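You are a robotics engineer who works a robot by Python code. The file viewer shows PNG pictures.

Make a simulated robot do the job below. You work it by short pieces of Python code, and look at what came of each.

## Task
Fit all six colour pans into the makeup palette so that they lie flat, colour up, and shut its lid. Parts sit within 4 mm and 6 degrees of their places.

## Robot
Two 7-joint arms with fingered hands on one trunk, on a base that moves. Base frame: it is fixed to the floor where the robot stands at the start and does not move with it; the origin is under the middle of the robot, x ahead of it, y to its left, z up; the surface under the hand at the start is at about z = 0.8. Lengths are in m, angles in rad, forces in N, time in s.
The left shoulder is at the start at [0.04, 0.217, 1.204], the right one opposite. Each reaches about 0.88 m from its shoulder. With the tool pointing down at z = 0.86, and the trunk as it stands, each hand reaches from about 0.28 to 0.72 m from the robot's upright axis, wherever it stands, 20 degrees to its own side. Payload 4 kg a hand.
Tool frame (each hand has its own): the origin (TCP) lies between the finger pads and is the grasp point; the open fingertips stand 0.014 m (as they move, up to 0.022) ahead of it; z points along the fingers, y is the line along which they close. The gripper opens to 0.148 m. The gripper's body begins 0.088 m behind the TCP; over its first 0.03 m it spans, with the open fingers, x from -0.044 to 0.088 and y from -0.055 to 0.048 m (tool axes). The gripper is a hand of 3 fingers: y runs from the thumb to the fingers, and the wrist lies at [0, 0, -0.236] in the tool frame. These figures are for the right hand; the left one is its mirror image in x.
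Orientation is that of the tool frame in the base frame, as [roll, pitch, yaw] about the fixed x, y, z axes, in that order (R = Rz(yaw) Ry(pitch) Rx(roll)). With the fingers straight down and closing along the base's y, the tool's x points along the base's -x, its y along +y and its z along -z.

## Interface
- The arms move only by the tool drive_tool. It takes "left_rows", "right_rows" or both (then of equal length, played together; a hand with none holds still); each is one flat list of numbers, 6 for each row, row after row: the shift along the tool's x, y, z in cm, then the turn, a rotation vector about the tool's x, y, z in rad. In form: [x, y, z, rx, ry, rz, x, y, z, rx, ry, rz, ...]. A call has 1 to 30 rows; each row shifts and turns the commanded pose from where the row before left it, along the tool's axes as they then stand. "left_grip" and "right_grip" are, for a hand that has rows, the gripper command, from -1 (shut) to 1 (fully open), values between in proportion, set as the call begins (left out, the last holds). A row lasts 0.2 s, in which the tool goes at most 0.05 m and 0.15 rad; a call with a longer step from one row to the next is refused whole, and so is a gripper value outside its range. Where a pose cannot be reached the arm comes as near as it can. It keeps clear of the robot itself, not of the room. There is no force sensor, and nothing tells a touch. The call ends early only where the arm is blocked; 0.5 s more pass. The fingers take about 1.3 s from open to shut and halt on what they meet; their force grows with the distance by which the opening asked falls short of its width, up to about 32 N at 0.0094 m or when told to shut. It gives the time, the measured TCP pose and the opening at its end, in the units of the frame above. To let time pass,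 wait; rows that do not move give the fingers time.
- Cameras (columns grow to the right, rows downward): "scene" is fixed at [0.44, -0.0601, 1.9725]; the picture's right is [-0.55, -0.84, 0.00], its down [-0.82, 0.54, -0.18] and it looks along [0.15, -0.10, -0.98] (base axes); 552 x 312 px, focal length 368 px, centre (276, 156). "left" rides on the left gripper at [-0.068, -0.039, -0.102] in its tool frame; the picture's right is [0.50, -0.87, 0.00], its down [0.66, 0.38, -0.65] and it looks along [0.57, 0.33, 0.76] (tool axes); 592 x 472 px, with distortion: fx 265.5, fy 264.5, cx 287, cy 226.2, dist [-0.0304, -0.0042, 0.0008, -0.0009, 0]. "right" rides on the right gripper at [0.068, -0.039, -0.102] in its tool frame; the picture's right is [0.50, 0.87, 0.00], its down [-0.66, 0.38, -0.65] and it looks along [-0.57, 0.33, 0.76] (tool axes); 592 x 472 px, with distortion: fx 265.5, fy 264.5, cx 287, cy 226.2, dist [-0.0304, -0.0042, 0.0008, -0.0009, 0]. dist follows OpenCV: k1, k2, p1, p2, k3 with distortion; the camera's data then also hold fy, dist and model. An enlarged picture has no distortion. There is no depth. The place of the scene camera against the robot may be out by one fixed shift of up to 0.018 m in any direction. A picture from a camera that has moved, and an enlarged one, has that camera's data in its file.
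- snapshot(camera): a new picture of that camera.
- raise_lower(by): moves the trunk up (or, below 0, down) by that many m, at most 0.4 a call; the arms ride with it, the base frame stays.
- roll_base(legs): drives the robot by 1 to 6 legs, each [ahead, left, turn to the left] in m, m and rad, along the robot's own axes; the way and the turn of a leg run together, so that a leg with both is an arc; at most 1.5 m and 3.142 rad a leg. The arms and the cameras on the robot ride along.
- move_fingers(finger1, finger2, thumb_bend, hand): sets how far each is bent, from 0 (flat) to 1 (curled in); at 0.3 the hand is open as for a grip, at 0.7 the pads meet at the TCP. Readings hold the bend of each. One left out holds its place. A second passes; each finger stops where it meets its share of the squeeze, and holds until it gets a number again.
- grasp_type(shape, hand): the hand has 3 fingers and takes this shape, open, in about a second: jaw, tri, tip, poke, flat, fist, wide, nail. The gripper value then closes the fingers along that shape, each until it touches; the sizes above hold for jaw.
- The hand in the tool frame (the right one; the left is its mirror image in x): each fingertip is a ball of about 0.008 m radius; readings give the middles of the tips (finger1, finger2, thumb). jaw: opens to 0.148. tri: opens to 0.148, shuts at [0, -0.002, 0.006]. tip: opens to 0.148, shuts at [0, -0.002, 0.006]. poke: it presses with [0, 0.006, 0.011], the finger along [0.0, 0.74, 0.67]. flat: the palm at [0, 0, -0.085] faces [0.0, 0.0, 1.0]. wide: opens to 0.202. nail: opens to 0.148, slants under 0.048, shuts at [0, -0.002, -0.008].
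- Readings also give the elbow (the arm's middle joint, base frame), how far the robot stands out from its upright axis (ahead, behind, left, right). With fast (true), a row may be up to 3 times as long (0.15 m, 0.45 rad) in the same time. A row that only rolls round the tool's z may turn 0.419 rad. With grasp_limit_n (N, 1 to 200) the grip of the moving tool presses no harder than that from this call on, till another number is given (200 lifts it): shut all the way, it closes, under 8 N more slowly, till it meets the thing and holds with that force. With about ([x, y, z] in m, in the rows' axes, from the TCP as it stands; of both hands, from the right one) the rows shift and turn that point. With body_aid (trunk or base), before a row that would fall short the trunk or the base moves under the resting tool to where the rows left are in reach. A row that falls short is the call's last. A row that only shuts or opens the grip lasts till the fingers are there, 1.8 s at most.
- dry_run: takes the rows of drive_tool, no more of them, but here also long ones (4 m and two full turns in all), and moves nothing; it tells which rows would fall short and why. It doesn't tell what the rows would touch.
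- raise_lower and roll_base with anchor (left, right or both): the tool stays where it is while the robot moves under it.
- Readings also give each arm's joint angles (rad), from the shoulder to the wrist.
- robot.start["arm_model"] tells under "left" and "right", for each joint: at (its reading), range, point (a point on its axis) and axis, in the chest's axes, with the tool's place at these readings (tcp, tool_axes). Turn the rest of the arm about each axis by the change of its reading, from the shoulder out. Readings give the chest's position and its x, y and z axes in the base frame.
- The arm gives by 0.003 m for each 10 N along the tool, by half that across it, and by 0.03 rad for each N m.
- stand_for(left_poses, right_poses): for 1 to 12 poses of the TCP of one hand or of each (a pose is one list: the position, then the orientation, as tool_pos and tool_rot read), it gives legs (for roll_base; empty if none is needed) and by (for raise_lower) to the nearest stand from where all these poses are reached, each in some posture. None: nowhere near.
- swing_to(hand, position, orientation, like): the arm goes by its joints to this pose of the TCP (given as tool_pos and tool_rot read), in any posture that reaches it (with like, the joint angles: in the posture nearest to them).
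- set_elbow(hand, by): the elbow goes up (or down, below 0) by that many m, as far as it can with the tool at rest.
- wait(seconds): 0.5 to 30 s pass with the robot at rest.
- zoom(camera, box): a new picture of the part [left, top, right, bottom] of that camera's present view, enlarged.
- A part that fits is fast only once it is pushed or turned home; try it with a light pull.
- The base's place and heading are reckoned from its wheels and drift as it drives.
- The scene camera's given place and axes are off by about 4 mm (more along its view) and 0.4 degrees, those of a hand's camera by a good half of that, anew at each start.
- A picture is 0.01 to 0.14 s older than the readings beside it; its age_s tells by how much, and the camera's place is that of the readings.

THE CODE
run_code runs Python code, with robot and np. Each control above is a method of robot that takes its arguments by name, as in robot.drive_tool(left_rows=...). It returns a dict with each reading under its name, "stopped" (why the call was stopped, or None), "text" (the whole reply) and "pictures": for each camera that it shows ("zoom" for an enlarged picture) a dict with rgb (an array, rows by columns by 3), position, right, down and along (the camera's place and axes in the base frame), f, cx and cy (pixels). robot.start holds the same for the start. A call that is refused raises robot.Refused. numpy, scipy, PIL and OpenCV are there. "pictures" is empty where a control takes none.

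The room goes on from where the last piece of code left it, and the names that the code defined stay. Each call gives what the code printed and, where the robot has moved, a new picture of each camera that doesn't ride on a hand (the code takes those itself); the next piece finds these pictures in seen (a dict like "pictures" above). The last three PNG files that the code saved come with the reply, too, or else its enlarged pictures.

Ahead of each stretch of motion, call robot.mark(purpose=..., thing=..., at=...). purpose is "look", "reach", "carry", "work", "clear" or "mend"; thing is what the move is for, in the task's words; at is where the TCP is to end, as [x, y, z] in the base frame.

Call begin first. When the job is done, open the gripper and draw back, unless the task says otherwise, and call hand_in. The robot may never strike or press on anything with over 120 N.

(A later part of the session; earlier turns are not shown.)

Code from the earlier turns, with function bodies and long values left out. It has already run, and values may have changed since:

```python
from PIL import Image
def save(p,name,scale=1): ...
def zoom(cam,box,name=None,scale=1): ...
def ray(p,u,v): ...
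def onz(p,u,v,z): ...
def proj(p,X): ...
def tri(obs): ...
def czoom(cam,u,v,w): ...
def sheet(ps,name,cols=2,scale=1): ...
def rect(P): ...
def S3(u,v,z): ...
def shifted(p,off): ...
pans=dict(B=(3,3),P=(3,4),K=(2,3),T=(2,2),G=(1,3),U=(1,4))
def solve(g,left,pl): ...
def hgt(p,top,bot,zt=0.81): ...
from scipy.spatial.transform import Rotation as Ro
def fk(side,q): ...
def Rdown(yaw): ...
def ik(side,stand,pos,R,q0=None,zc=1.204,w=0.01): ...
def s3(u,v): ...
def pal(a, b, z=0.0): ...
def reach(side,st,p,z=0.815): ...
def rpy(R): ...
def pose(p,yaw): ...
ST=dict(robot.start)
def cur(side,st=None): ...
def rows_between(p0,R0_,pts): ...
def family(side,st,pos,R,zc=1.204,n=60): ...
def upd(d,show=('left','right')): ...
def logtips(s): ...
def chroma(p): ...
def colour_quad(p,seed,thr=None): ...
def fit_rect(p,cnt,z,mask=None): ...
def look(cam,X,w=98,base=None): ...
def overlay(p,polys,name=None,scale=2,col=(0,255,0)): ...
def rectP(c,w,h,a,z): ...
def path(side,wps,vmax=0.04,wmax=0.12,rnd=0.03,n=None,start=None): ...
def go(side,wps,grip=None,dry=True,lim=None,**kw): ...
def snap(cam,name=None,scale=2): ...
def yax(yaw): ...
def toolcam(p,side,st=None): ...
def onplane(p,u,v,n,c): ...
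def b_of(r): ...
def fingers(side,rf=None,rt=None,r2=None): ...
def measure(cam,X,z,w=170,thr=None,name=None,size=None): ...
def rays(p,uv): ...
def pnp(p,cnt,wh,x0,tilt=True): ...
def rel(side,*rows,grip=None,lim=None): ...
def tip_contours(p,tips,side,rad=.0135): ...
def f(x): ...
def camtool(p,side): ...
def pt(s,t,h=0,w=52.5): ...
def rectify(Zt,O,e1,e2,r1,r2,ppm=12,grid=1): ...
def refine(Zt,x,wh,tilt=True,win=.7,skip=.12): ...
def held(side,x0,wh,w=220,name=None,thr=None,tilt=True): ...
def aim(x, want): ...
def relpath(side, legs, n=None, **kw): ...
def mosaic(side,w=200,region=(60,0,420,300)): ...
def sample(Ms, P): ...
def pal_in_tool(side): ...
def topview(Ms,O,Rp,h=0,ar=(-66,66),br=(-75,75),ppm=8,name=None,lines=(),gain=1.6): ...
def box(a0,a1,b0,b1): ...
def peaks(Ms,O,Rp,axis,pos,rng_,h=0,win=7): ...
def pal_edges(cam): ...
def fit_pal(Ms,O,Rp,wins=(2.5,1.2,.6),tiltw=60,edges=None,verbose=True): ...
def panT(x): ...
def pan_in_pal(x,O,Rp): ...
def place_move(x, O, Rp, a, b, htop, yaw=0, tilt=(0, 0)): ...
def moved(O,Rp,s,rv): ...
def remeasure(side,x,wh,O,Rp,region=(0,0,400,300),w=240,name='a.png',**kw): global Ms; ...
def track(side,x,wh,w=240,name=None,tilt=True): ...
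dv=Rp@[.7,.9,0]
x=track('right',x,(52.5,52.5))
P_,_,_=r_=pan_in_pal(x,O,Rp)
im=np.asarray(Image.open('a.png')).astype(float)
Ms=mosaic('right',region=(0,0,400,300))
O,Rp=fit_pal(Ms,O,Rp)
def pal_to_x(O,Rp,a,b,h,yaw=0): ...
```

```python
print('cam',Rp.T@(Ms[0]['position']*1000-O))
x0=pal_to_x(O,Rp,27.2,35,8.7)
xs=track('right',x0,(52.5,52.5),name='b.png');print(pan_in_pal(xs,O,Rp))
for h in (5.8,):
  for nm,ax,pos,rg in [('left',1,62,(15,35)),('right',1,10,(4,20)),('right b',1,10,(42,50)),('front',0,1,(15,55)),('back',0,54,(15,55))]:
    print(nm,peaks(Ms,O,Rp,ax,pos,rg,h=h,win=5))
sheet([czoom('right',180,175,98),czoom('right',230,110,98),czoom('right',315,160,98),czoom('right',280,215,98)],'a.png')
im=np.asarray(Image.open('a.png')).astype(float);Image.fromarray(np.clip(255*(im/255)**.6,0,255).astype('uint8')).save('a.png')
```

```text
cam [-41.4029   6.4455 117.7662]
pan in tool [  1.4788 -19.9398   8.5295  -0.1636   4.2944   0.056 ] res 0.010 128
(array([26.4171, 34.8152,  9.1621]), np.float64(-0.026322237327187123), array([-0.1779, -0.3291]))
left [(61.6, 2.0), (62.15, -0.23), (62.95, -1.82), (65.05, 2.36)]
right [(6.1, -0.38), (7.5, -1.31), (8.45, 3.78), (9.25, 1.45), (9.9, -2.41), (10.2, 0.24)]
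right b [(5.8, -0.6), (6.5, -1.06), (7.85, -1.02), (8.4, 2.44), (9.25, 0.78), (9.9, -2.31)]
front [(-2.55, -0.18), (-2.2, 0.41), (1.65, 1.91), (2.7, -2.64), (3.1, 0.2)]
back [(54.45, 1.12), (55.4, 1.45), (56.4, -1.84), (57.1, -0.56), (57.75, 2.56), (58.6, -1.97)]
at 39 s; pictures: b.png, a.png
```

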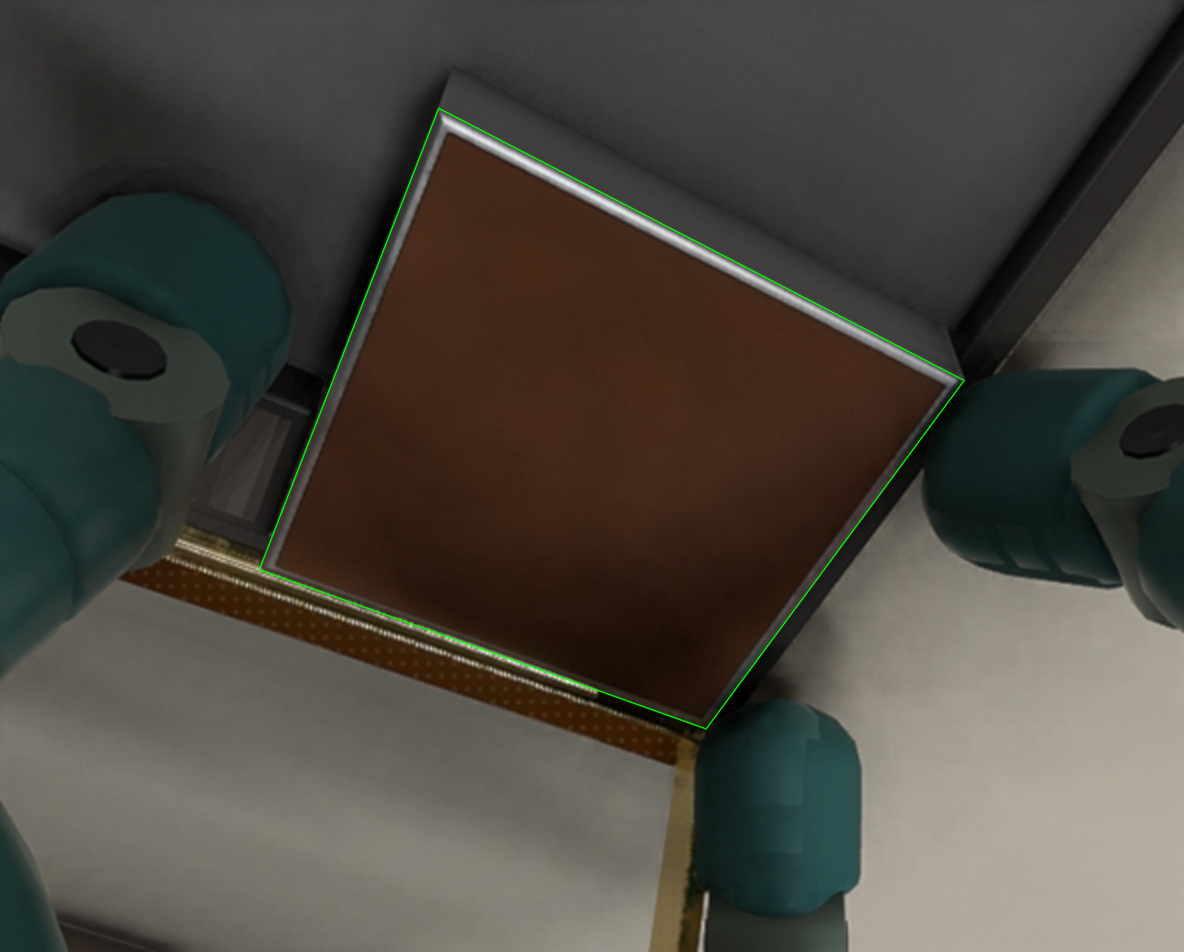

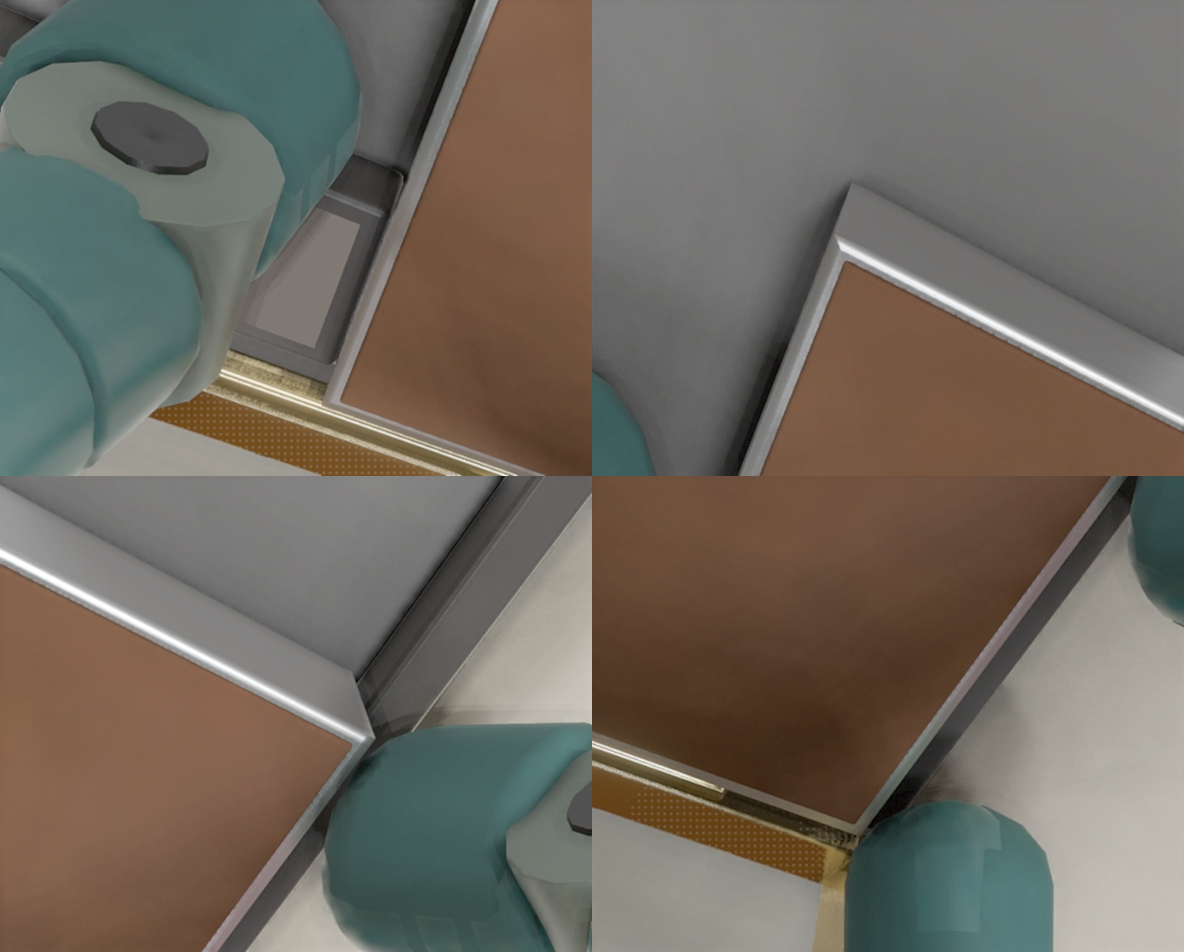

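```python
p,R=cur('right')
t,R_=cur('right');PB=(t+R_@O/1000,R_@Rp);print('palette in base',PB[0],np.degrees(np.arctan2(PB[1][1,0],PB[1][0,0])))
PC=PB[0][:2].copy();PA=np.arctan2(PB[1][1,0],PB[1][0,0]);PZ_=0.8055
def pal_in_tool(side):
    t,R=cur(side);return R.T@(np.r_[PC,PZ_]-t)*1000,R.T@Ro.from_euler('z',PA).as_matrix()
view1=(Ms,O.copy(),Rp.copy(),xs.copy())
robot.mark(purpose='reach',thing='gold colour pan',at=[.645,-.627,.87])
go('right',[(p+[-.004,0,.035],R),([.62,-.33,.875],Rdown(np.radians(10))),([.615,-.42,.885],Rdown(np.radians(25)))],vmax=.035,rnd=.02)
snap('right','r.png')
O,Rp=pal_in_tool('right')
Ms=mosaic('right',w=130,region=(150,120,380,330))
topview(Ms,O,Rp,name='a.png',lines=box(-54.7,54.7,-63.7,63.7));
```

```text
palette in base [ 0.6388 -0.3457  0.8056] 6.473911754702657
right t 40.6 p [ 0.6154 -0.4213  0.8832] yaw 25.2 z-axis [ 0.0049  0.0085 -1.    ] gap 0.0657 bend [0.59, 0.59, 0.42] 
   tips [[0.0251, 0.0139, 0.0055], [-0.0236, 0.0147, 0.0061], [0.0001, -0.0637, 0.0064]] q [1.454, 0.661, -1.625, 1.51, -2.182, 1.714, 1.459] elbow [0.4029, -0.6079, 1.161]
at 41 s; pictures: scene, r.png, a.png
```

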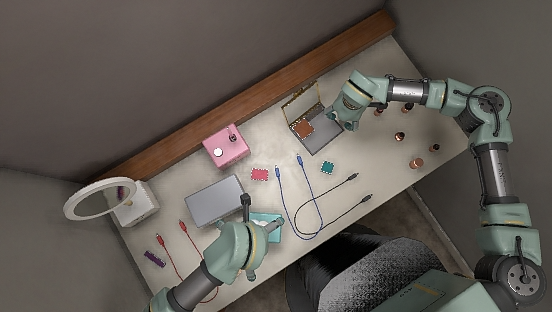

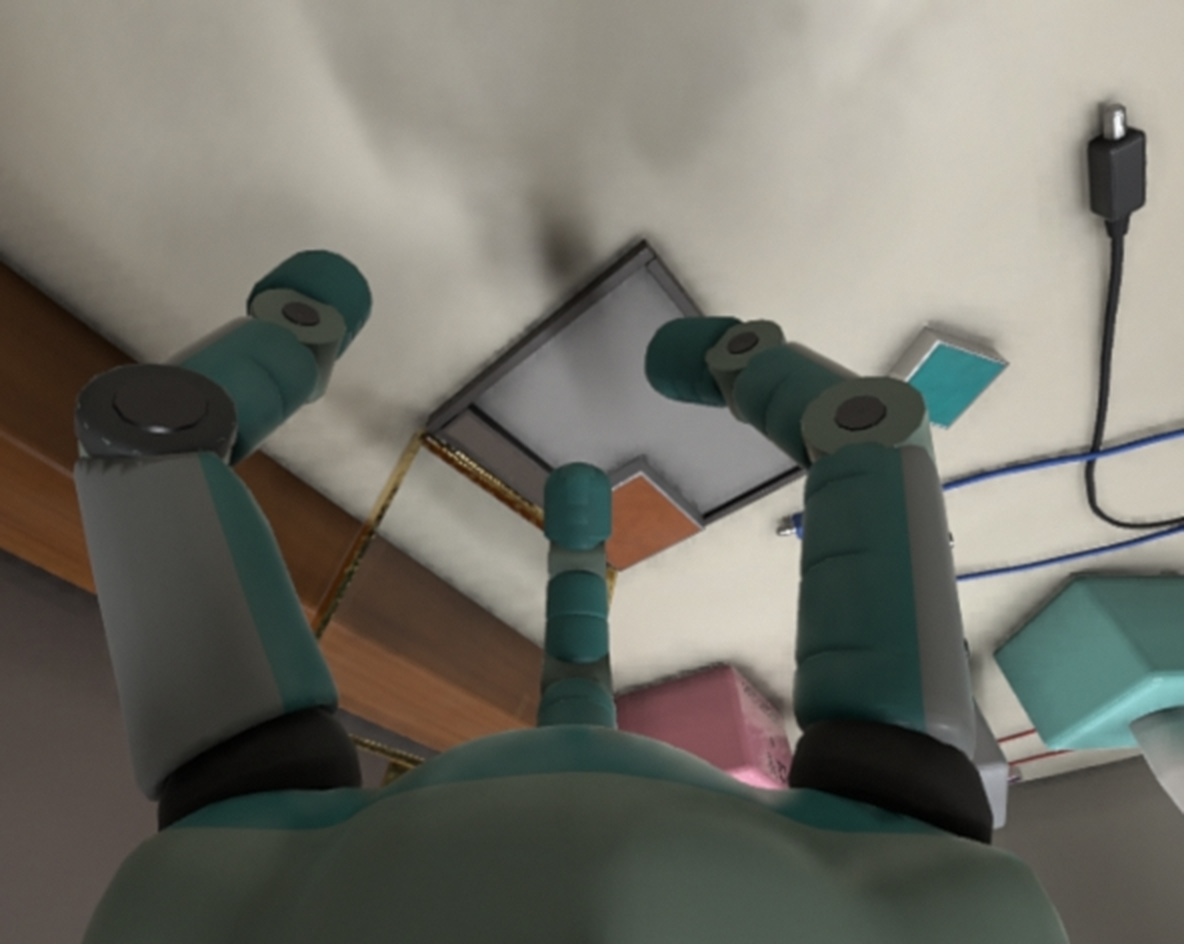

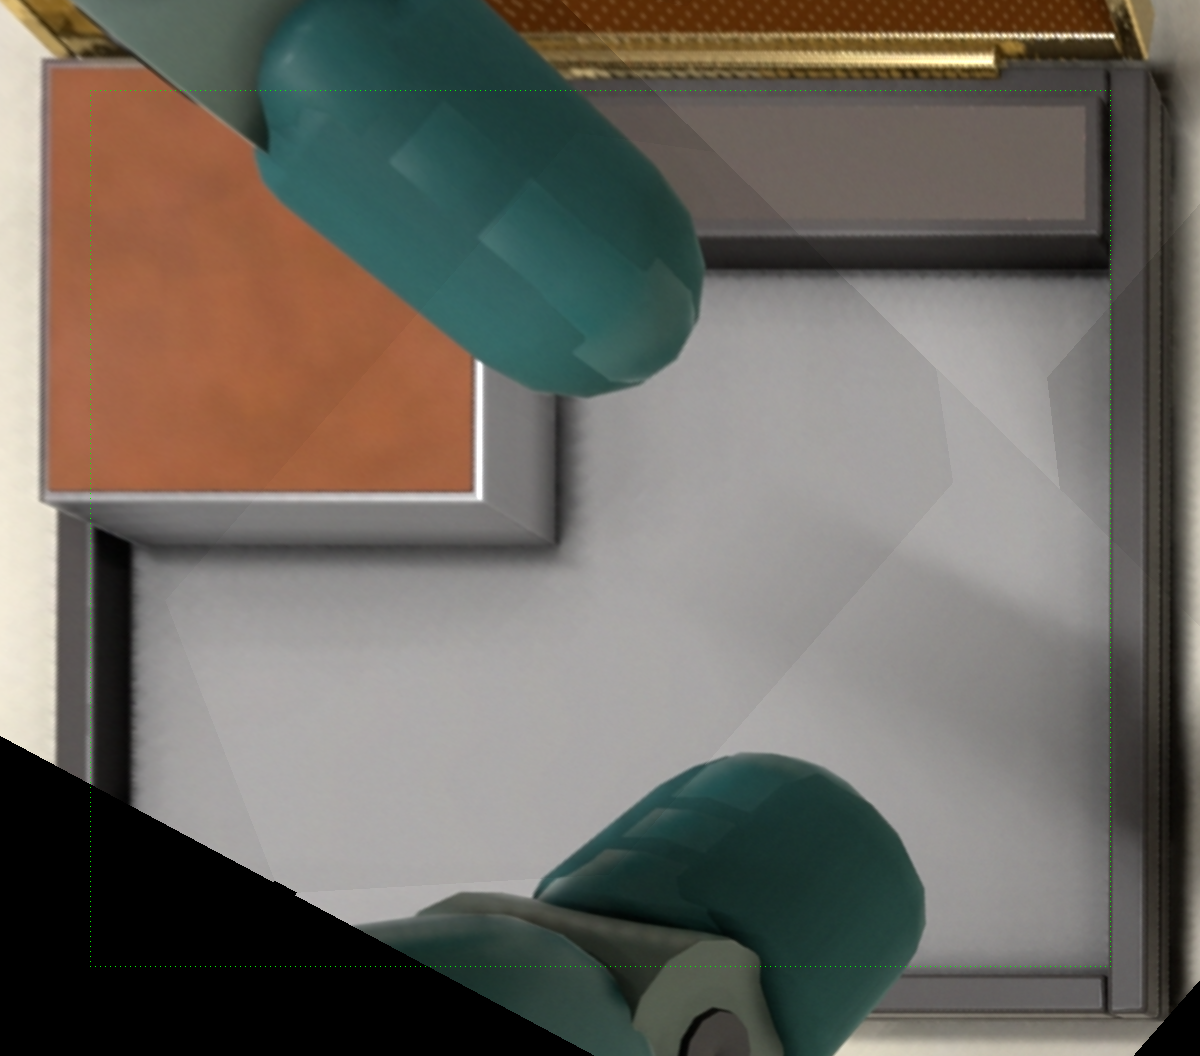

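```python
O=O+Rp@[-.9,0,0]
def edges2(cam):
    E=pal_edges(cam)
    E=[e for e in E if not(e[1]==54.7 or e[1]==8.7)]
    if cam[1]<-70: E.append((1,-63.7,0,(-50,30),+1))
    return E
O,Rp=fit_pal(Ms,O,Rp,edges=edges2,wins=(1.5,.8,.6))
cam2=Rp.T@(Ms[0]['position']*1000-O);print(cam2)
for nm,ax,pos,rg in [('pan left',1,69,(10,50)),('wall left',1,63,(-25,-5)),('pan right',1,10,(5,18)),('wall right',1,-66,(-20,25)),('pan front',0,1,(20,55)),('pan back',0,58,(58,66)),('front wall',0,-57,(-60,-42)),('block',0,36,(-55,-20)),('back',0,55,(-60,-52))]:
    print(nm,peaks(Ms,O,Rp,ax,pos,rg,win=7))
M1_,O1_,Rp1_,_=view1
print(Rp1_.T@(M1_[0]['position']*1000-O1_))
for nm,ax,pos,rg in [('pan left',1,65,(15,35)),('wall left',1,63,(-40,-10)),('pan right',1,10,(5,18)),('wall right',1,-64,(5,25)),('pan front',0,1,(20,55)),('pan back',0,58,(20,55)),('front wall',0,-57,(50,60)),('block',0,36,(-55,-30)),('back',0,55,(-60,-52)),('blockleft',1,7,(42,52))]:
    print(nm,peaks(M1_,O1_,Rp1_,ax,pos,rg,win=7))
```

```text
palette O [-51.9152  58.5135  78.8508] edges [(68.1, 16, 0.0), (37.1, 26, -0.0), (-55.2, 12, 0.02), (-63.7, 40, -0.0)] up [-0.0104  0.0044 -0.9999]
[ -84.149  -133.1748  179.4479]
pan left [(69.15, 0.22), (69.75, -0.33), (70.35, 1.08)]
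wall left [(58.95, -1.84), (59.8, 0.29), (63.55, 1.58), (64.45, -0.59), (68.1, 1.39)]
pan right [(3.85, -0.27), (5.1, -0.48), (5.8, 0.98), (14.95, 1.43), (16.0, -1.26), (16.55, 0.25)]
wall right [(-71.65, -0.8), (-71.25, 1.13), (-70.8, 0.26), (-70.35, -1.19), (-69.95, 1.78), (-68.6, -0.87), (-68.2, 0.76), (-67.85, 0.93), (-67.45, -0.19), (-64.1, -0.45), (-63.7, 1.28)]
pan front [(-2.9, -0.26), (-2.45, -0.24), (-1.85, -0.25), (-0.95, 0.52), (-0.3, 0.19), (4.5, 0.72), (5.6, -1.2), (6.05, 0.21)]
pan back [(58.8, 0.4), (59.5, -0.45), (60.2, -1.23), (60.95, 0.5), (61.3, 0.49), (61.5, 0.51), (62.5, -0.31), (63.15, 0.31)]
front wall [(-62.9, -0.3), (-62.45, -0.22), (-60.45, -0.56), (-60.1, 1.04), (-59.65, -1.54), (-59.0, 0.82), (-55.2, -0.94), (-54.7, 0.77), (-53.95, 0.33)]
block [(32.75, -0.59), (33.65, -1.52), (34.2, 0.19), (34.6, 0.2), (35.0, 0.19), (37.9, 1.04), (38.6, -0.31), (39.95, 0.23)]
back [(54.2, -0.52), (55.3, -0.21), (58.65, -0.25), (59.15, 0.26), (60.1, -1.25), (60.75, 0.42)]
[-41.4029   6.4455 117.7662]
pan left [(64.45, 1.92), (65.0, -0.22), (65.9, -1.91), (68.1, 2.44)]
wall left [(61.3, -1.94), (62.0, 0.5), (62.5, 0.37), (63.55, 1.11), (63.9, 1.16), (64.3, -0.48), (67.7, -0.25), (68.05, 1.76)]
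pan right [(6.1, -0.34), (7.05, -0.51), (7.6, -0.99), (8.55, 3.07), (9.4, 1.61), (10.1, -2.52)]
wall right [(-70.9, 0.91), (-68.05, -3.28), (-67.75, 0.44), (-64.2, 0.82), (-63.95, -0.7), (-63.55, -1.24), (-63.15, -0.65), (-61.7, -0.25), (-61.35, -0.29), (-61.1, 0.75), (-60.75, 3.03)]
pan front [(-0.2, 0.39), (3.9, 1.84), (5.0, -2.51), (5.4, 0.19)]
pan back [(59.4, 1.06), (60.4, 1.52), (61.45, -1.78), (62.25, -0.55), (62.85, 2.45), (63.75, -1.99)]
front wall [(-62.45, 0.55), (-62.25, 0.55), (-61.9, 0.54), (-61.45, 0.53), (-61.1, 0.52), (-60.7, 0.47), (-60.35, 0.42), (-59.9, 0.41), (-59.55, 0.38), (-59.35, -0.67), (-58.85, 0.73), (-58.35, 0.41), (-58.05, 0.41), (-57.6, 0.42), (-57.25, 0.41), (-56.85, 0.42), (-56.5, 0.42), (-56.05, 0.41), (-55.75, 0.41), (-55.15, -0.85), (-54.75, -0.68), (-54.45, 1.26), (-54.15, -0.31), (-53.9, 0.91), (-53.35, 0.48), (-52.65, 0.46)]
block [(33.0, -0.66), (33.75, -1.66), (34.25, 0.37), (37.5, 0.53), (37.95, 0.89), (38.4, 0.23)]
back [(54.25, -0.24), (58.6, -0.18), (59.05, 0.76), (60.05, -2.41), (60.5, 0.46)]
blockleft [(0.1, -0.46), (0.4, 0.23), (1.35, 0.2), (5.8, -0.64), (6.5, -1.21), (7.85, -1.1), (8.45, 2.51), (9.4, 0.74), (10.1, -2.22)]
at 41 s; pictures: none, as the robot has not moved
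```

```python
HD=-3.8;HT=7.4
def pal_edges(cam):
    a,b=cam[:2];E=[]
    if b<67: E.append((1,68.1,0,(-56,56),+1))
    if b>-67: E.append((1,-68.05,0,(-56,56),-1))
    if b>-50: E.append((1,-62.95,HD,(-48,34),+1))
    if b<50: E.append((1,63.05,HD,(-48,-3),-1))
    if b<-70: E.append((1,-63.7,0,(-50,30),+1))
    if b>70: E.append((1,63.7,0,(-50,-3),-1))
    if a<20: E.append((0,36.18,HD,(-61,6),-1))
    if a>-58: E.append((0,-59.2,0,(-65,65),-1))
    if a>-40: E.append((0,-54.0,HD,(-61,61),+1))
    if a<-60: E.append((0,-55.2,0,(-61,61),-1))
    return E
SIZE={n:(18*a-.6,18*b-.6) for n,(a,b) in pans.items()}
t,R_=cur('right');print('palette in base',t+R_@O/1000)
def stand(): return tuple(ST['robot x, y, heading'])
def sim(side,wps,st=None,zc=None,q=None,start=None,every=2):
    q=np.array(ST[side+'_joint angles']) if q is None else q
    _,pts=path(side,wps,start=start)
    for i,(p,R) in enumerate(pts):
        q,ep,er,P=ik(side,st or stand(),p,R,q,zc or ST['chest position'][2])
        if i%every==0 or i==len(pts)-1: print(np.round(p,3),'elbow',np.round(P[3],3),np.round(q,2),round(ep,4))
    return q
yG=np.radians(90.5)
sim('right',[([.64,-.55,.89],Rdown(1.0)),([.646,-.627,.86],Rdown(yG)),([.646,-.627,.816],Rdown(yG))])
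Zw=czoom('scene',425,80,110);save(Zw,'a.png',2)
c,wh,a,Z,cnt=measure('scene',[.6334,-.6257],.81,w=92)
```

```text
palette in base [ 0.6379 -0.3456  0.8051]
[ 0.618 -0.435  0.884] elbow [ 0.404 -0.612  1.163] [ 1.45  0.66 -1.64  1.46 -2.16  1.7   1.35] 0.0
[ 0.628 -0.488  0.887] elbow [ 0.392 -0.63   1.171] [ 1.48  0.72 -1.68  1.37 -2.1   1.67  0.99] 0.0
[ 0.638 -0.54   0.889] elbow [ 0.383 -0.642  1.178] [ 1.5   0.77 -1.71  1.26 -2.05  1.65  0.6 ] 0.0
[ 0.642 -0.575  0.88 ] elbow [ 0.379 -0.647  1.175] [ 1.5   0.78 -1.74  1.17 -2.01  1.61  0.27] 0.0
[ 0.644 -0.606  0.868] elbow [ 0.376 -0.649  1.17 ] [ 1.48  0.79 -1.76  1.07 -1.97  1.58 -0.05] 0.0
[ 0.646 -0.627  0.835] elbow [ 0.379 -0.643  1.151] [ 1.41  0.77 -1.75  0.95 -1.93  1.51 -0.28] 0.0
[ 0.646 -0.627  0.816] elbow [ 0.381 -0.638  1.139] [ 1.37  0.75 -1.74  0.91 -1.92  1.47 -0.28] 0.0
centre [ 0.6543 -0.5844] size [146.8663  82.0587] angle 20.51 res 2.45
at 41 s; pictures: a.png
```

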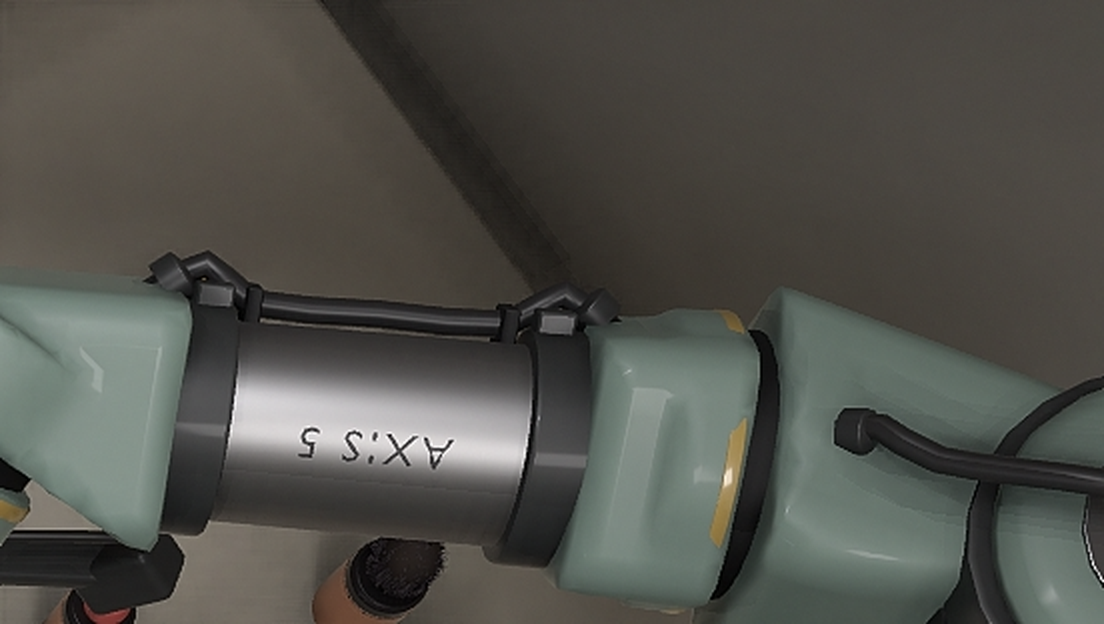

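```python
PC=np.array([.6383,-.3457])
fingers('right',rf=.020,rt=.033)
go('right',[([.635,-.54,.89],Rdown(1.0)),([.641,-.627,.885],Rdown(yG)),([.641,-.627,.85],Rdown(yG))],vmax=.035,wmax=.14,rnd=.02)
print(ST['stands out'])
snap('right','r.png');
```

```text
right t 42.0 p [ 0.6155 -0.4212  0.8833] yaw 25.2 z-axis [ 0.0049  0.0085 -1.    ] gap 0.0347 bend [0.63, 0.63, 0.55] 
   tips [[0.0186, 0.0108, 0.0055], [-0.0182, 0.0112, 0.0066], [-0.0007, -0.0346, 0.0066]] q [1.454, 0.66, -1.627, 1.51, -2.182, 1.716, 1.459] elbow [0.4044, -0.6125, 1.1606]
right t 45.4 p [ 0.6418 -0.6276  0.8493] yaw 90.4 z-axis [-0.0036  0.001  -1.    ] gap 0.0335 bend [0.63, 0.63, 0.56] 
   tips [[0.0186, 0.0108, 0.0055], [-0.0182, 0.0112, 0.0066], [-0.0013, -0.0337, 0.0057]] q [1.464, 0.819, -1.775, 1.049, -1.943, 1.534, -0.234] elbow [0.3694, -0.6561, 1.1679]
[0.654, 0.276, 0.525, 0.533]
at 45 s; pictures: scene, r.png
```

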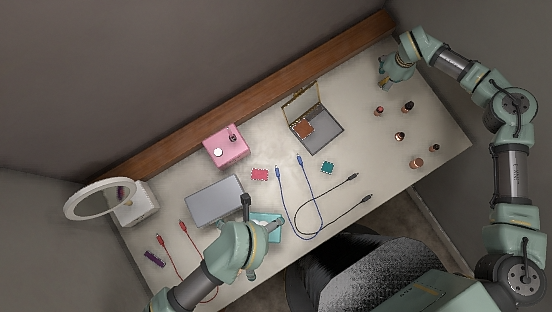

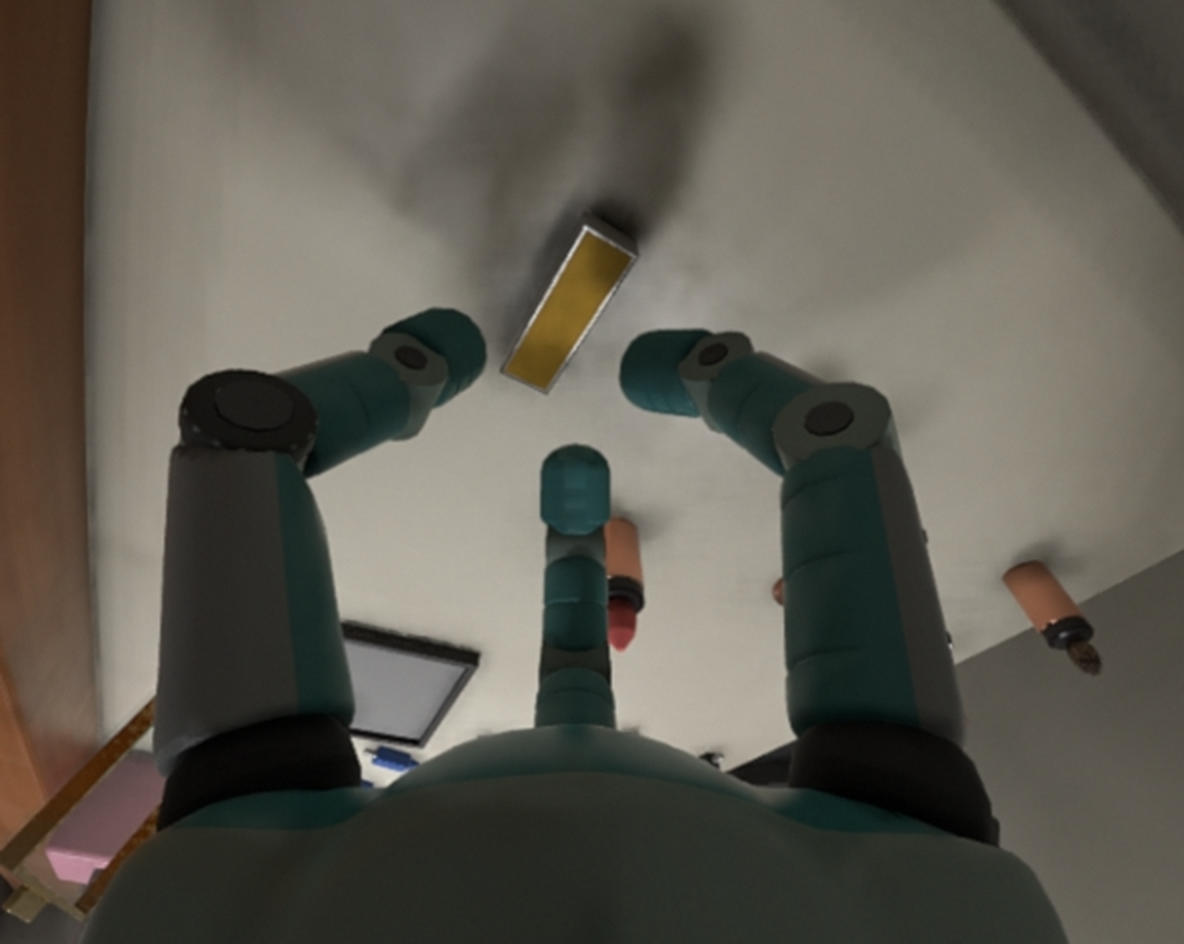

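```python
base=camtool(snap('right'),'right')
Zg=czoom('right',285,152,130);Cg=camtool(Zg,'right')
cnt,m=colour_quad(Zg,(296,238))
o,d_=ray(Cg,296,238);X0=(o+d_*(.04-o[2])/d_[2])*1000;print(X0)
for gcol in (2.6,3.0,3.4,3.9):
    wh=np.array([54-gcol,18-gcol])
    x,res=pnp(Cg,cnt,wh-.5,[*X0,0,0,0],False);x,res,n=refine(Cg,x,wh,False);print(gcol,x,res,n)
    c,R=panT(x)
    Ms=[Cg];print('   x',peaks(Ms,c,R,0,25.5,(-5,5),win=2.2),peaks(Ms,c,R,0,-25.5,(-5,5),win=2.2),'\n   y',peaks(Ms,c,R,1,7.5,(-20,20),win=2.2),peaks(Ms,c,R,1,-7.5,(-20,20),win=2.2))
xG=x=held('right',(*X0,0),(53.4,17.4),w=130,name='a.png',tilt=False)
```

```text
[10.9469 -7.5739 40.    ]
2.6 [ 3.3363 -5.4256 46.3551  0.7491  0.0001 -2.661 ] 0.020564588926275995 88
   x [(25.35, -0.36), (25.7, 3.36), (26.3, -1.7), (27.0, -0.53)] [(-26.85, -1.18), (-26.4, 0.21), (-25.7, -0.7)] 
   y [(7.65, 2.73), (8.4, -1.82), (8.95, 0.84)] [(-8.95, -0.56), (-8.45, 2.66), (-7.65, -3.34), (-7.35, 0.22)]
3.0 [ 4.8638 -6.3344 42.4159  0.1527  0.0001 -0.0002] 0.018241911436390534 88
   x [(25.15, -0.36), (25.5, 3.56), (26.1, -1.77), (26.75, -0.55)] [(-26.7, -1.22), (-26.2, 0.22), (-25.5, -0.71)] 
   y [(7.45, 2.86), (8.2, -1.91), (8.7, 0.89)] [(-8.7, -0.61), (-8.2, 2.88), (-7.45, -3.41), (-7.15, 0.2)]
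3.4 [ 6.1727 -7.3192 38.1496  0.1609  0.0002 -0.0004] 0.038903404001609854 84
   x [(25.0, -0.38), (25.3, 3.63), (25.9, -1.8), (26.55, -0.56)] [(-25.3, -1.24), (-24.85, 0.23), (-24.15, -0.7)] 
   y [(7.25, 2.81), (7.95, -1.89), (8.45, 0.88)] [(-8.45, -0.65), (-7.95, 2.87), (-7.25, -3.41), (-6.9, 0.19)]
3.9 [ 7.6494 -8.3704 33.5908  0.1667  0.0001 -0.0002] 0.02109481591482787 82
   x [(24.75, -0.39), (25.05, 3.71), (25.6, -1.83), (26.25, -0.56)] [(-23.95, -1.29), (-23.5, 0.24)] 
   y [(7.0, 2.88), (7.7, -1.89), (8.2, 0.94)] [(-9.6, 0.42), (-8.15, -0.67), (-7.7, 2.86), (-7.0, -3.46), (-6.7, 0.2)]
pan in tool [ 4.8632 -6.3393 42.4288  0.1661  0.0001 -0.0002] res 0.019 86
at 45 s; pictures: a.png
```

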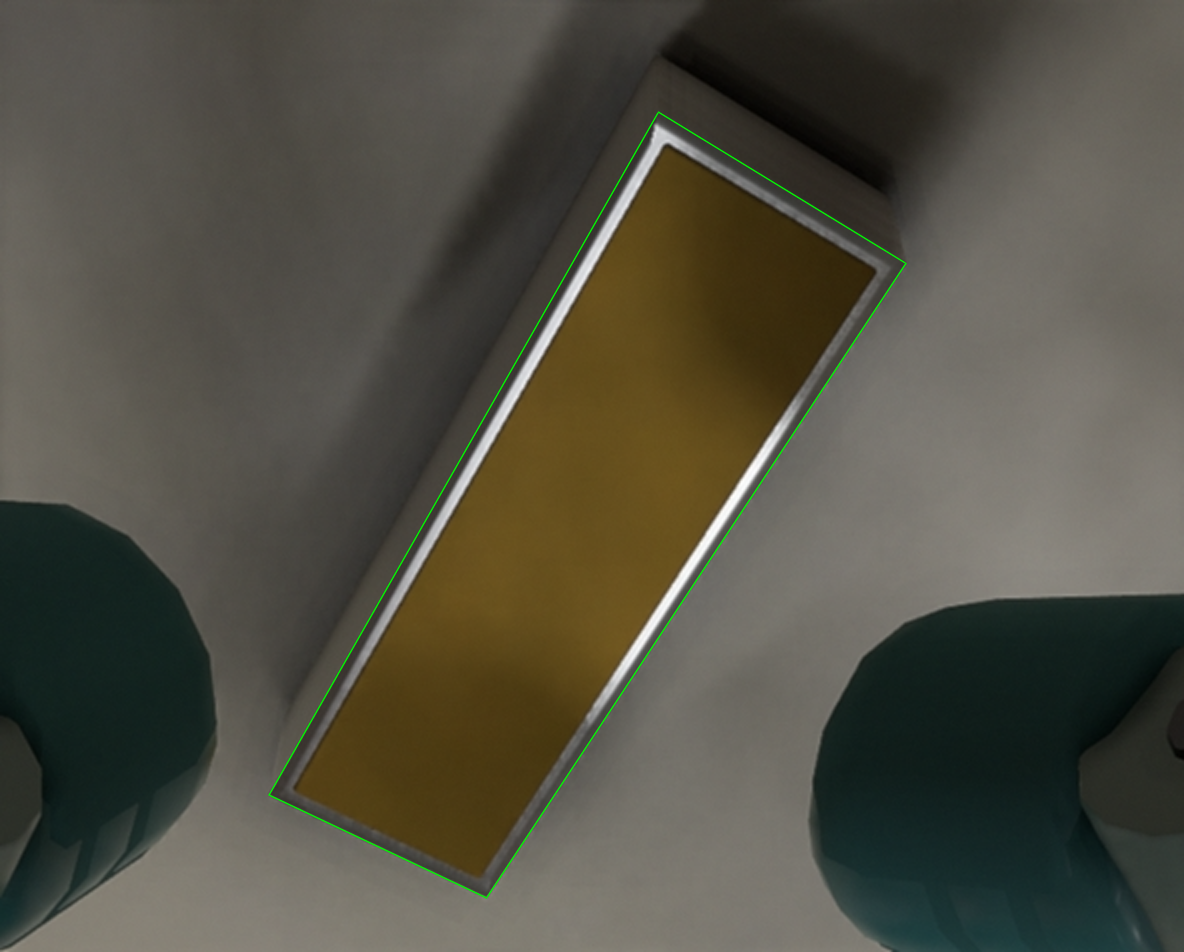

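```python
s,da=aim(x,(-1,-8,7.8,0));print(s,da)
robot.mark(purpose='reach',thing='gold colour pan',at=[.640,-.633,.815])
relpath('right',[((s[0],s[1],s[2]-16),da),(s,da)],vmax=.014,rnd=.008,lim=6)
x=held('right',(-1,-8,7.8,0),(53.4,17.4),w=170,name='a.png',tilt=False)
```

```text
[ 5.84    1.6635 34.6288] 0.16610408793309023
right t 46.8 p [ 0.6392 -0.631   0.8164] yaw 90.4 z-axis [-0.0036  0.001  -1.    ] gap 0.0335 bend [0.63, 0.63, 0.56] 
   tips [[0.0186, 0.0108, 0.0055], [-0.0182, 0.0112, 0.0066], [-0.0013, -0.0337, 0.0057]] q [1.393, 0.798, -1.759, 0.99, -1.927, 1.47, -0.244] elbow [0.3705, -0.6495, 1.1459]
pan in tool [ 0.0193 -7.8271  9.1565  0.1872  0.0001 -0.    ] res 0.004 86
at 47 s; pictures: scene, a.png
```

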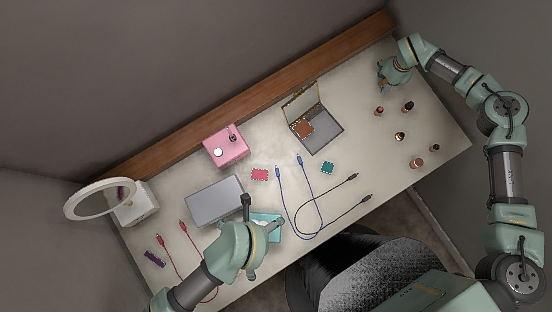

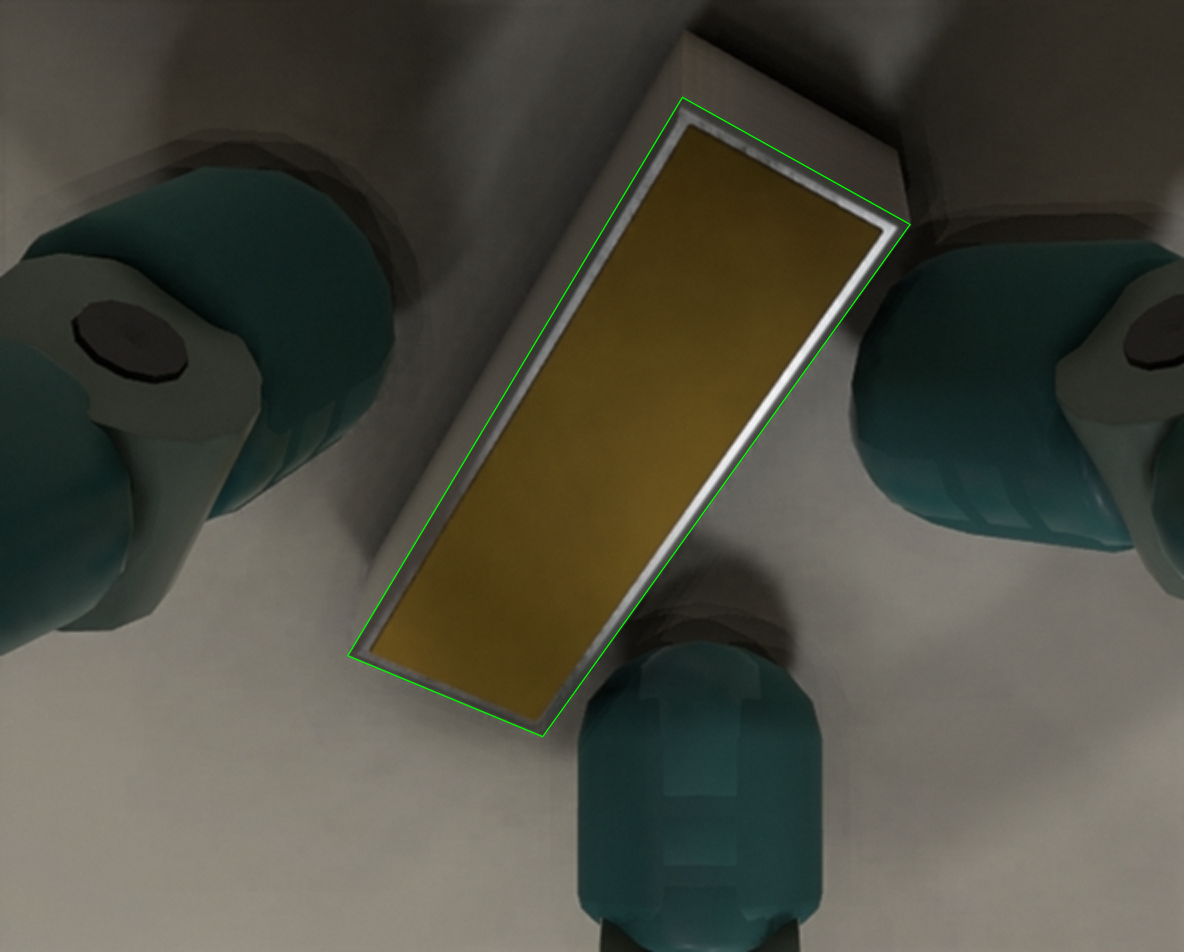

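```python
rel('right',(0,0,1.3),(0,0,0),(0,0,0))
x=track('right',x+[0,0,-1,0,0,0],(53.4,17.4),w=170,tilt=False) if False else held('right',(0,-8,8,0),(53.4,17.4),w=170,tilt=False)
fingers('right',rt=.0172)
x=held('right',(0,-2,8,0),(53.4,17.4),w=170,name='a.png')
```

```text
right t 47.7 p [ 0.6396 -0.6319  0.8157] yaw 90.4 z-axis [-0.0036  0.001  -1.    ] gap 0.0335 bend [0.63, 0.63, 0.56] 
   tips [[0.0186, 0.0108, 0.0055], [-0.0179, 0.01, 0.0056], [-0.0013, -0.0337, 0.0057]] q [1.389, 0.796, -1.758, 0.986, -1.925, 1.466, -0.244] elbow [0.3721, -0.6479, 1.1407]
pan in tool [ 0.2777 -8.1261  7.6168  0.1929  0.     -0.    ] res 0.004 86
right t 48.9 p [ 0.6407 -0.6305  0.8169] yaw 90.4 z-axis [ 0.0066 -0.001  -1.    ] gap 0.0286 bend [0.63, 0.63, 0.62] 
   tips [[0.0186, 0.0108, 0.0055], [-0.0189, 0.0099, 0.0059], [-0.0001, -0.0277, 0.0089]] q [1.391, 0.799, -1.754, 0.993, -1.929, 1.461, -0.239] elbow [0.3703, -0.6532, 1.1448]
pan in tool [ 0.3804 -6.4871  9.624   0.2514 -0.3039 -0.0101] res 0.003 86
at 49 s; pictures: scene, a.png
```

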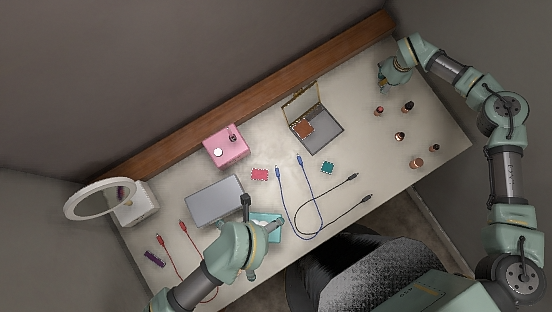

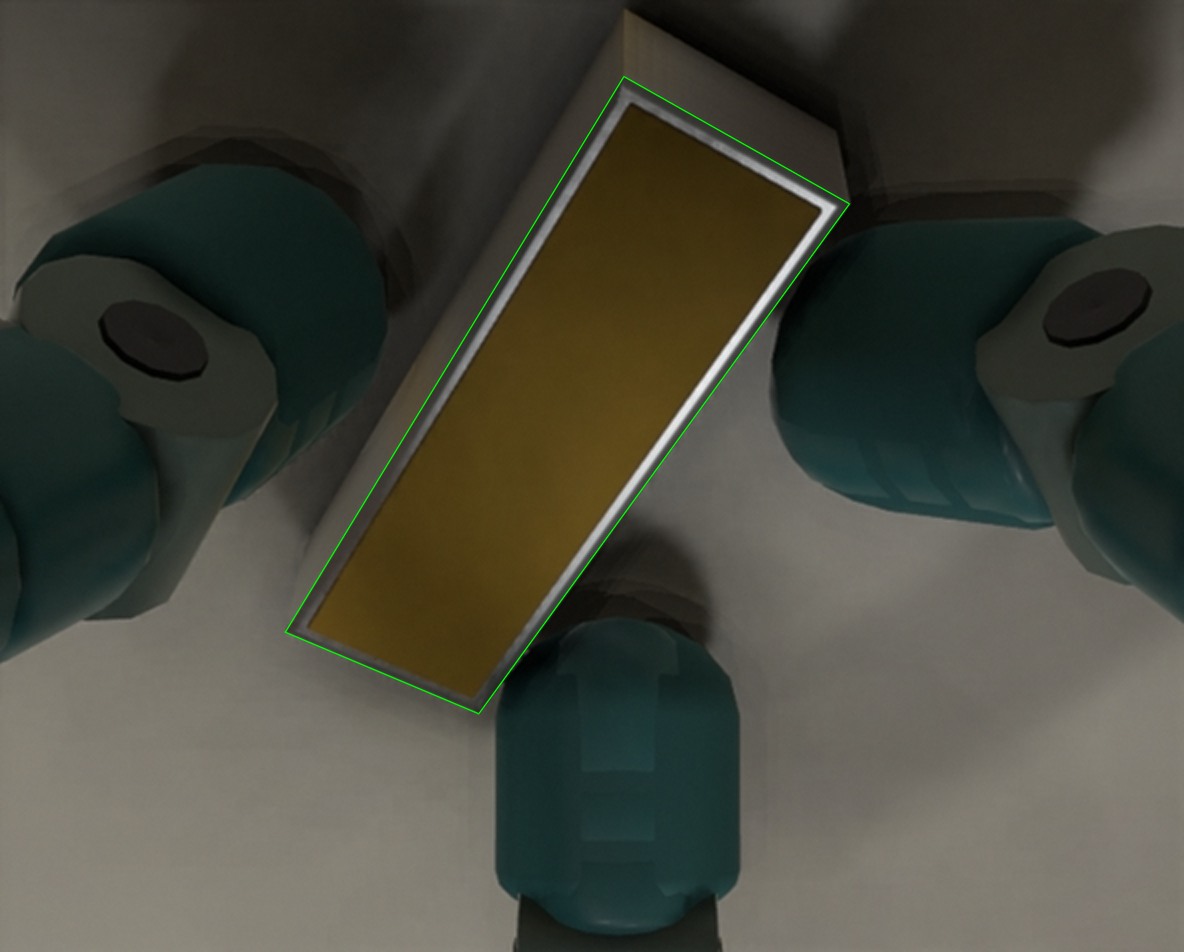

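```python
robot.mark(purpose='mend',thing='gold colour pan',at=[.640,-.632,.8165])
fingers('right',rt=.030)
rel('right',(0,0,-1.0),(0,0,0),(0,0,0))
x=held('right',(0,-7,8.6,0),(53.4,17.4),w=170,tilt=False)
```

```text
right t 50.3 p [ 0.6395 -0.6318  0.8148] yaw 90.4 z-axis [ 0.0016  0.     -1.    ] gap 0.0347 bend [0.63, 0.63, 0.57] 
   tips [[0.0186, 0.0108, 0.0055], [-0.0189, 0.0099, 0.0059], [0.0005, -0.0356, 0.0083]] q [1.391, 0.799, -1.756, 0.991, -1.927, 1.463, -0.241] elbow [0.3669, -0.6507, 1.1432]
right t 51.6 p [ 0.6392 -0.632   0.8151] yaw 90.4 z-axis [ 0.0006  0.     -1.    ] gap 0.0353 bend [0.63, 0.63, 0.57] 
   tips [[0.0186, 0.0108, 0.0055], [-0.0189, 0.0099, 0.0059], [0.0005, -0.0356, 0.0083]] q [1.391, 0.799, -1.758, 0.99, -1.927, 1.466, -0.244] elbow [0.3669, -0.6507, 1.1432]
pan in tool [-0.145  -7.996   8.9944  0.209   0.      0.    ] res 0.004 86
at 52 s; pictures: scene, 275_zoom.png
```

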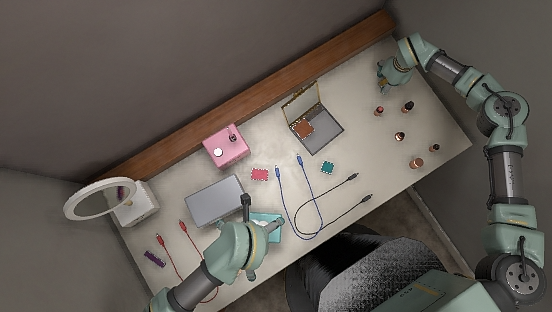

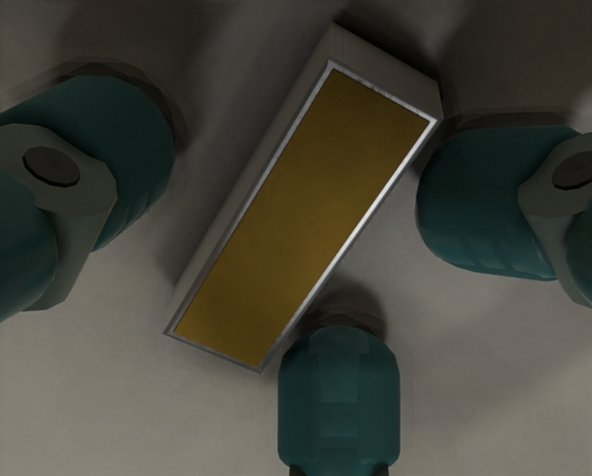

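```python
def gval(r): return float(2*(r-.008)/.074-1)
rel('right',(0,0,0),(0,0,0),grip=gval(.0285))
x=held('right',(0,-8,8.6,0),(53.4,17.4),w=170,tilt=False,name='a.png')
```

```text
right t 52.4 p [ 0.6399 -0.6325  0.8158] yaw 90.3 z-axis [-0.0026 -0.     -1.    ] gap 0.0407 bend [0.59, 0.59, 0.59] 
   tips [[0.0246, 0.0143, 0.0059], [-0.0237, 0.0142, 0.006], [-0.0006, -0.0278, 0.0057]] q [1.391, 0.799, -1.758, 0.99, -1.927, 1.466, -0.243] elbow [0.3669, -0.6507, 1.1432]
pan in tool [-0.0502 -8.198   7.9513  0.1282  0.     -0.    ] res 0.002 86
at 52 s; pictures: scene, a.png
```

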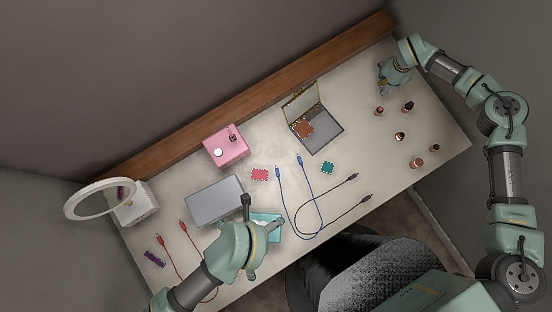

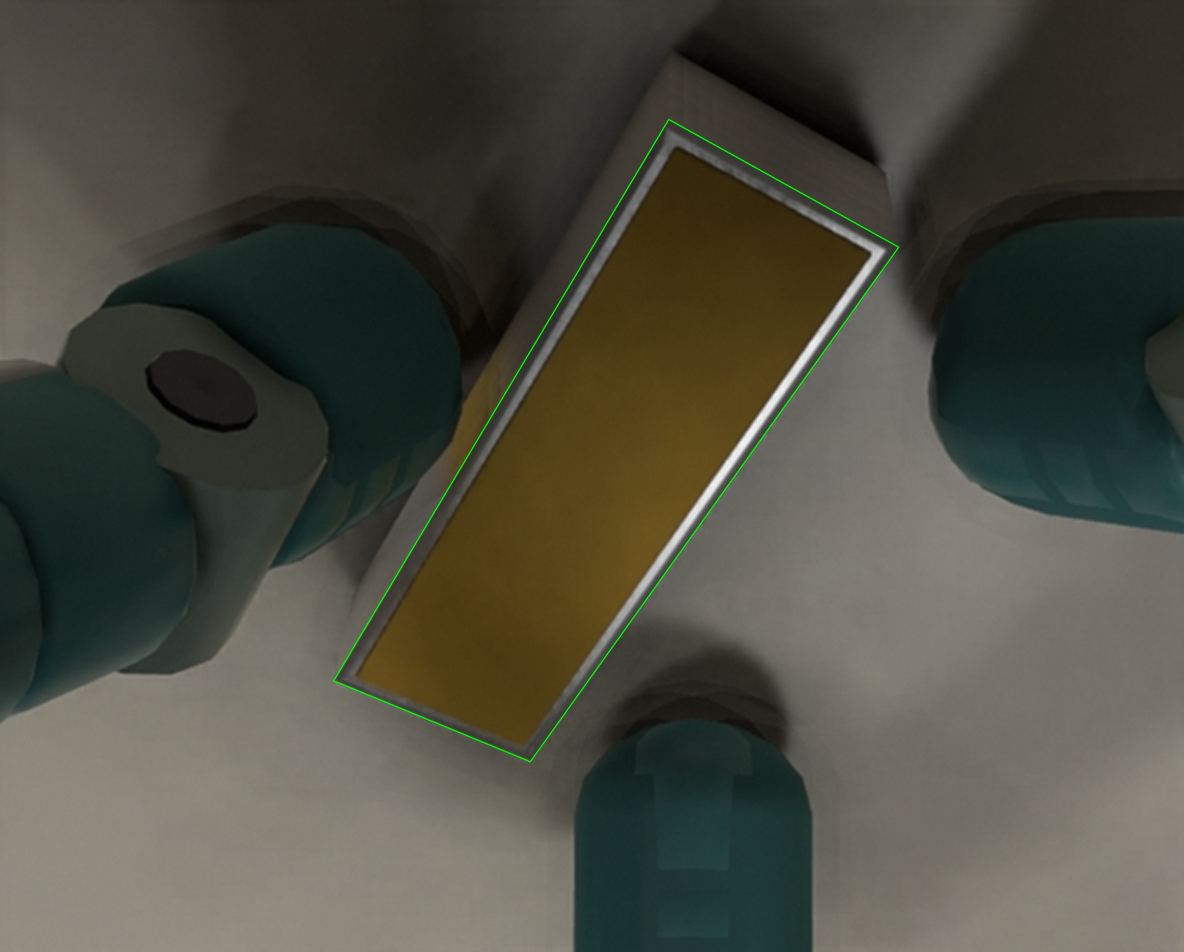

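```python
rel('right',(0,-0.8,-0.8),(0,0,0),(0,0,0))
x=held('right',(0,-7.5,8.6,0),(53.4,17.4),w=170,tilt=False)
rel('right',(0,0,0),grip=gval(.017),lim=6)
x=held('right',(0,-4,8.6,0),(53.4,17.4),w=170,name='a.png')
```

```text
right t 53.1 p [ 0.6407 -0.6319  0.816 ] yaw 90.3 z-axis [-0.0026 -0.     -1.    ] gap 0.0405 bend [0.59, 0.59, 0.59] 
   tips [[0.0246, 0.0143, 0.0059], [-0.0237, 0.0142, 0.006], [-0.0006, -0.0278, 0.0057]] q [1.391, 0.798, -1.758, 0.986, -1.925, 1.468, -0.246] elbow [0.3669, -0.6507, 1.1432]
pan in tool [-0.3457 -7.5515  8.2603  0.1033  0.0001 -0.0001] res 0.010 86
right t 54.4 p [ 0.6408 -0.6316  0.8162] yaw 90.3 z-axis [-0.0026 -0.     -1.    ] gap 0.0255 bend [0.67, 0.67, 0.63] 
   tips [[0.0117, 0.0091, 0.0033], [-0.0122, 0.0088, 0.0026], [-0.0008, -0.0204, 0.0049]] q [1.393, 0.796, -1.758, 0.986, -1.927, 1.47, -0.246] elbow [0.3669, -0.6507, 1.1432]
pan in tool [ 0.0508 -3.3242  7.6096 -0.2118 -2.2506 -0.0009] res 0.017 74
at 54 s; pictures: scene, a.png
```

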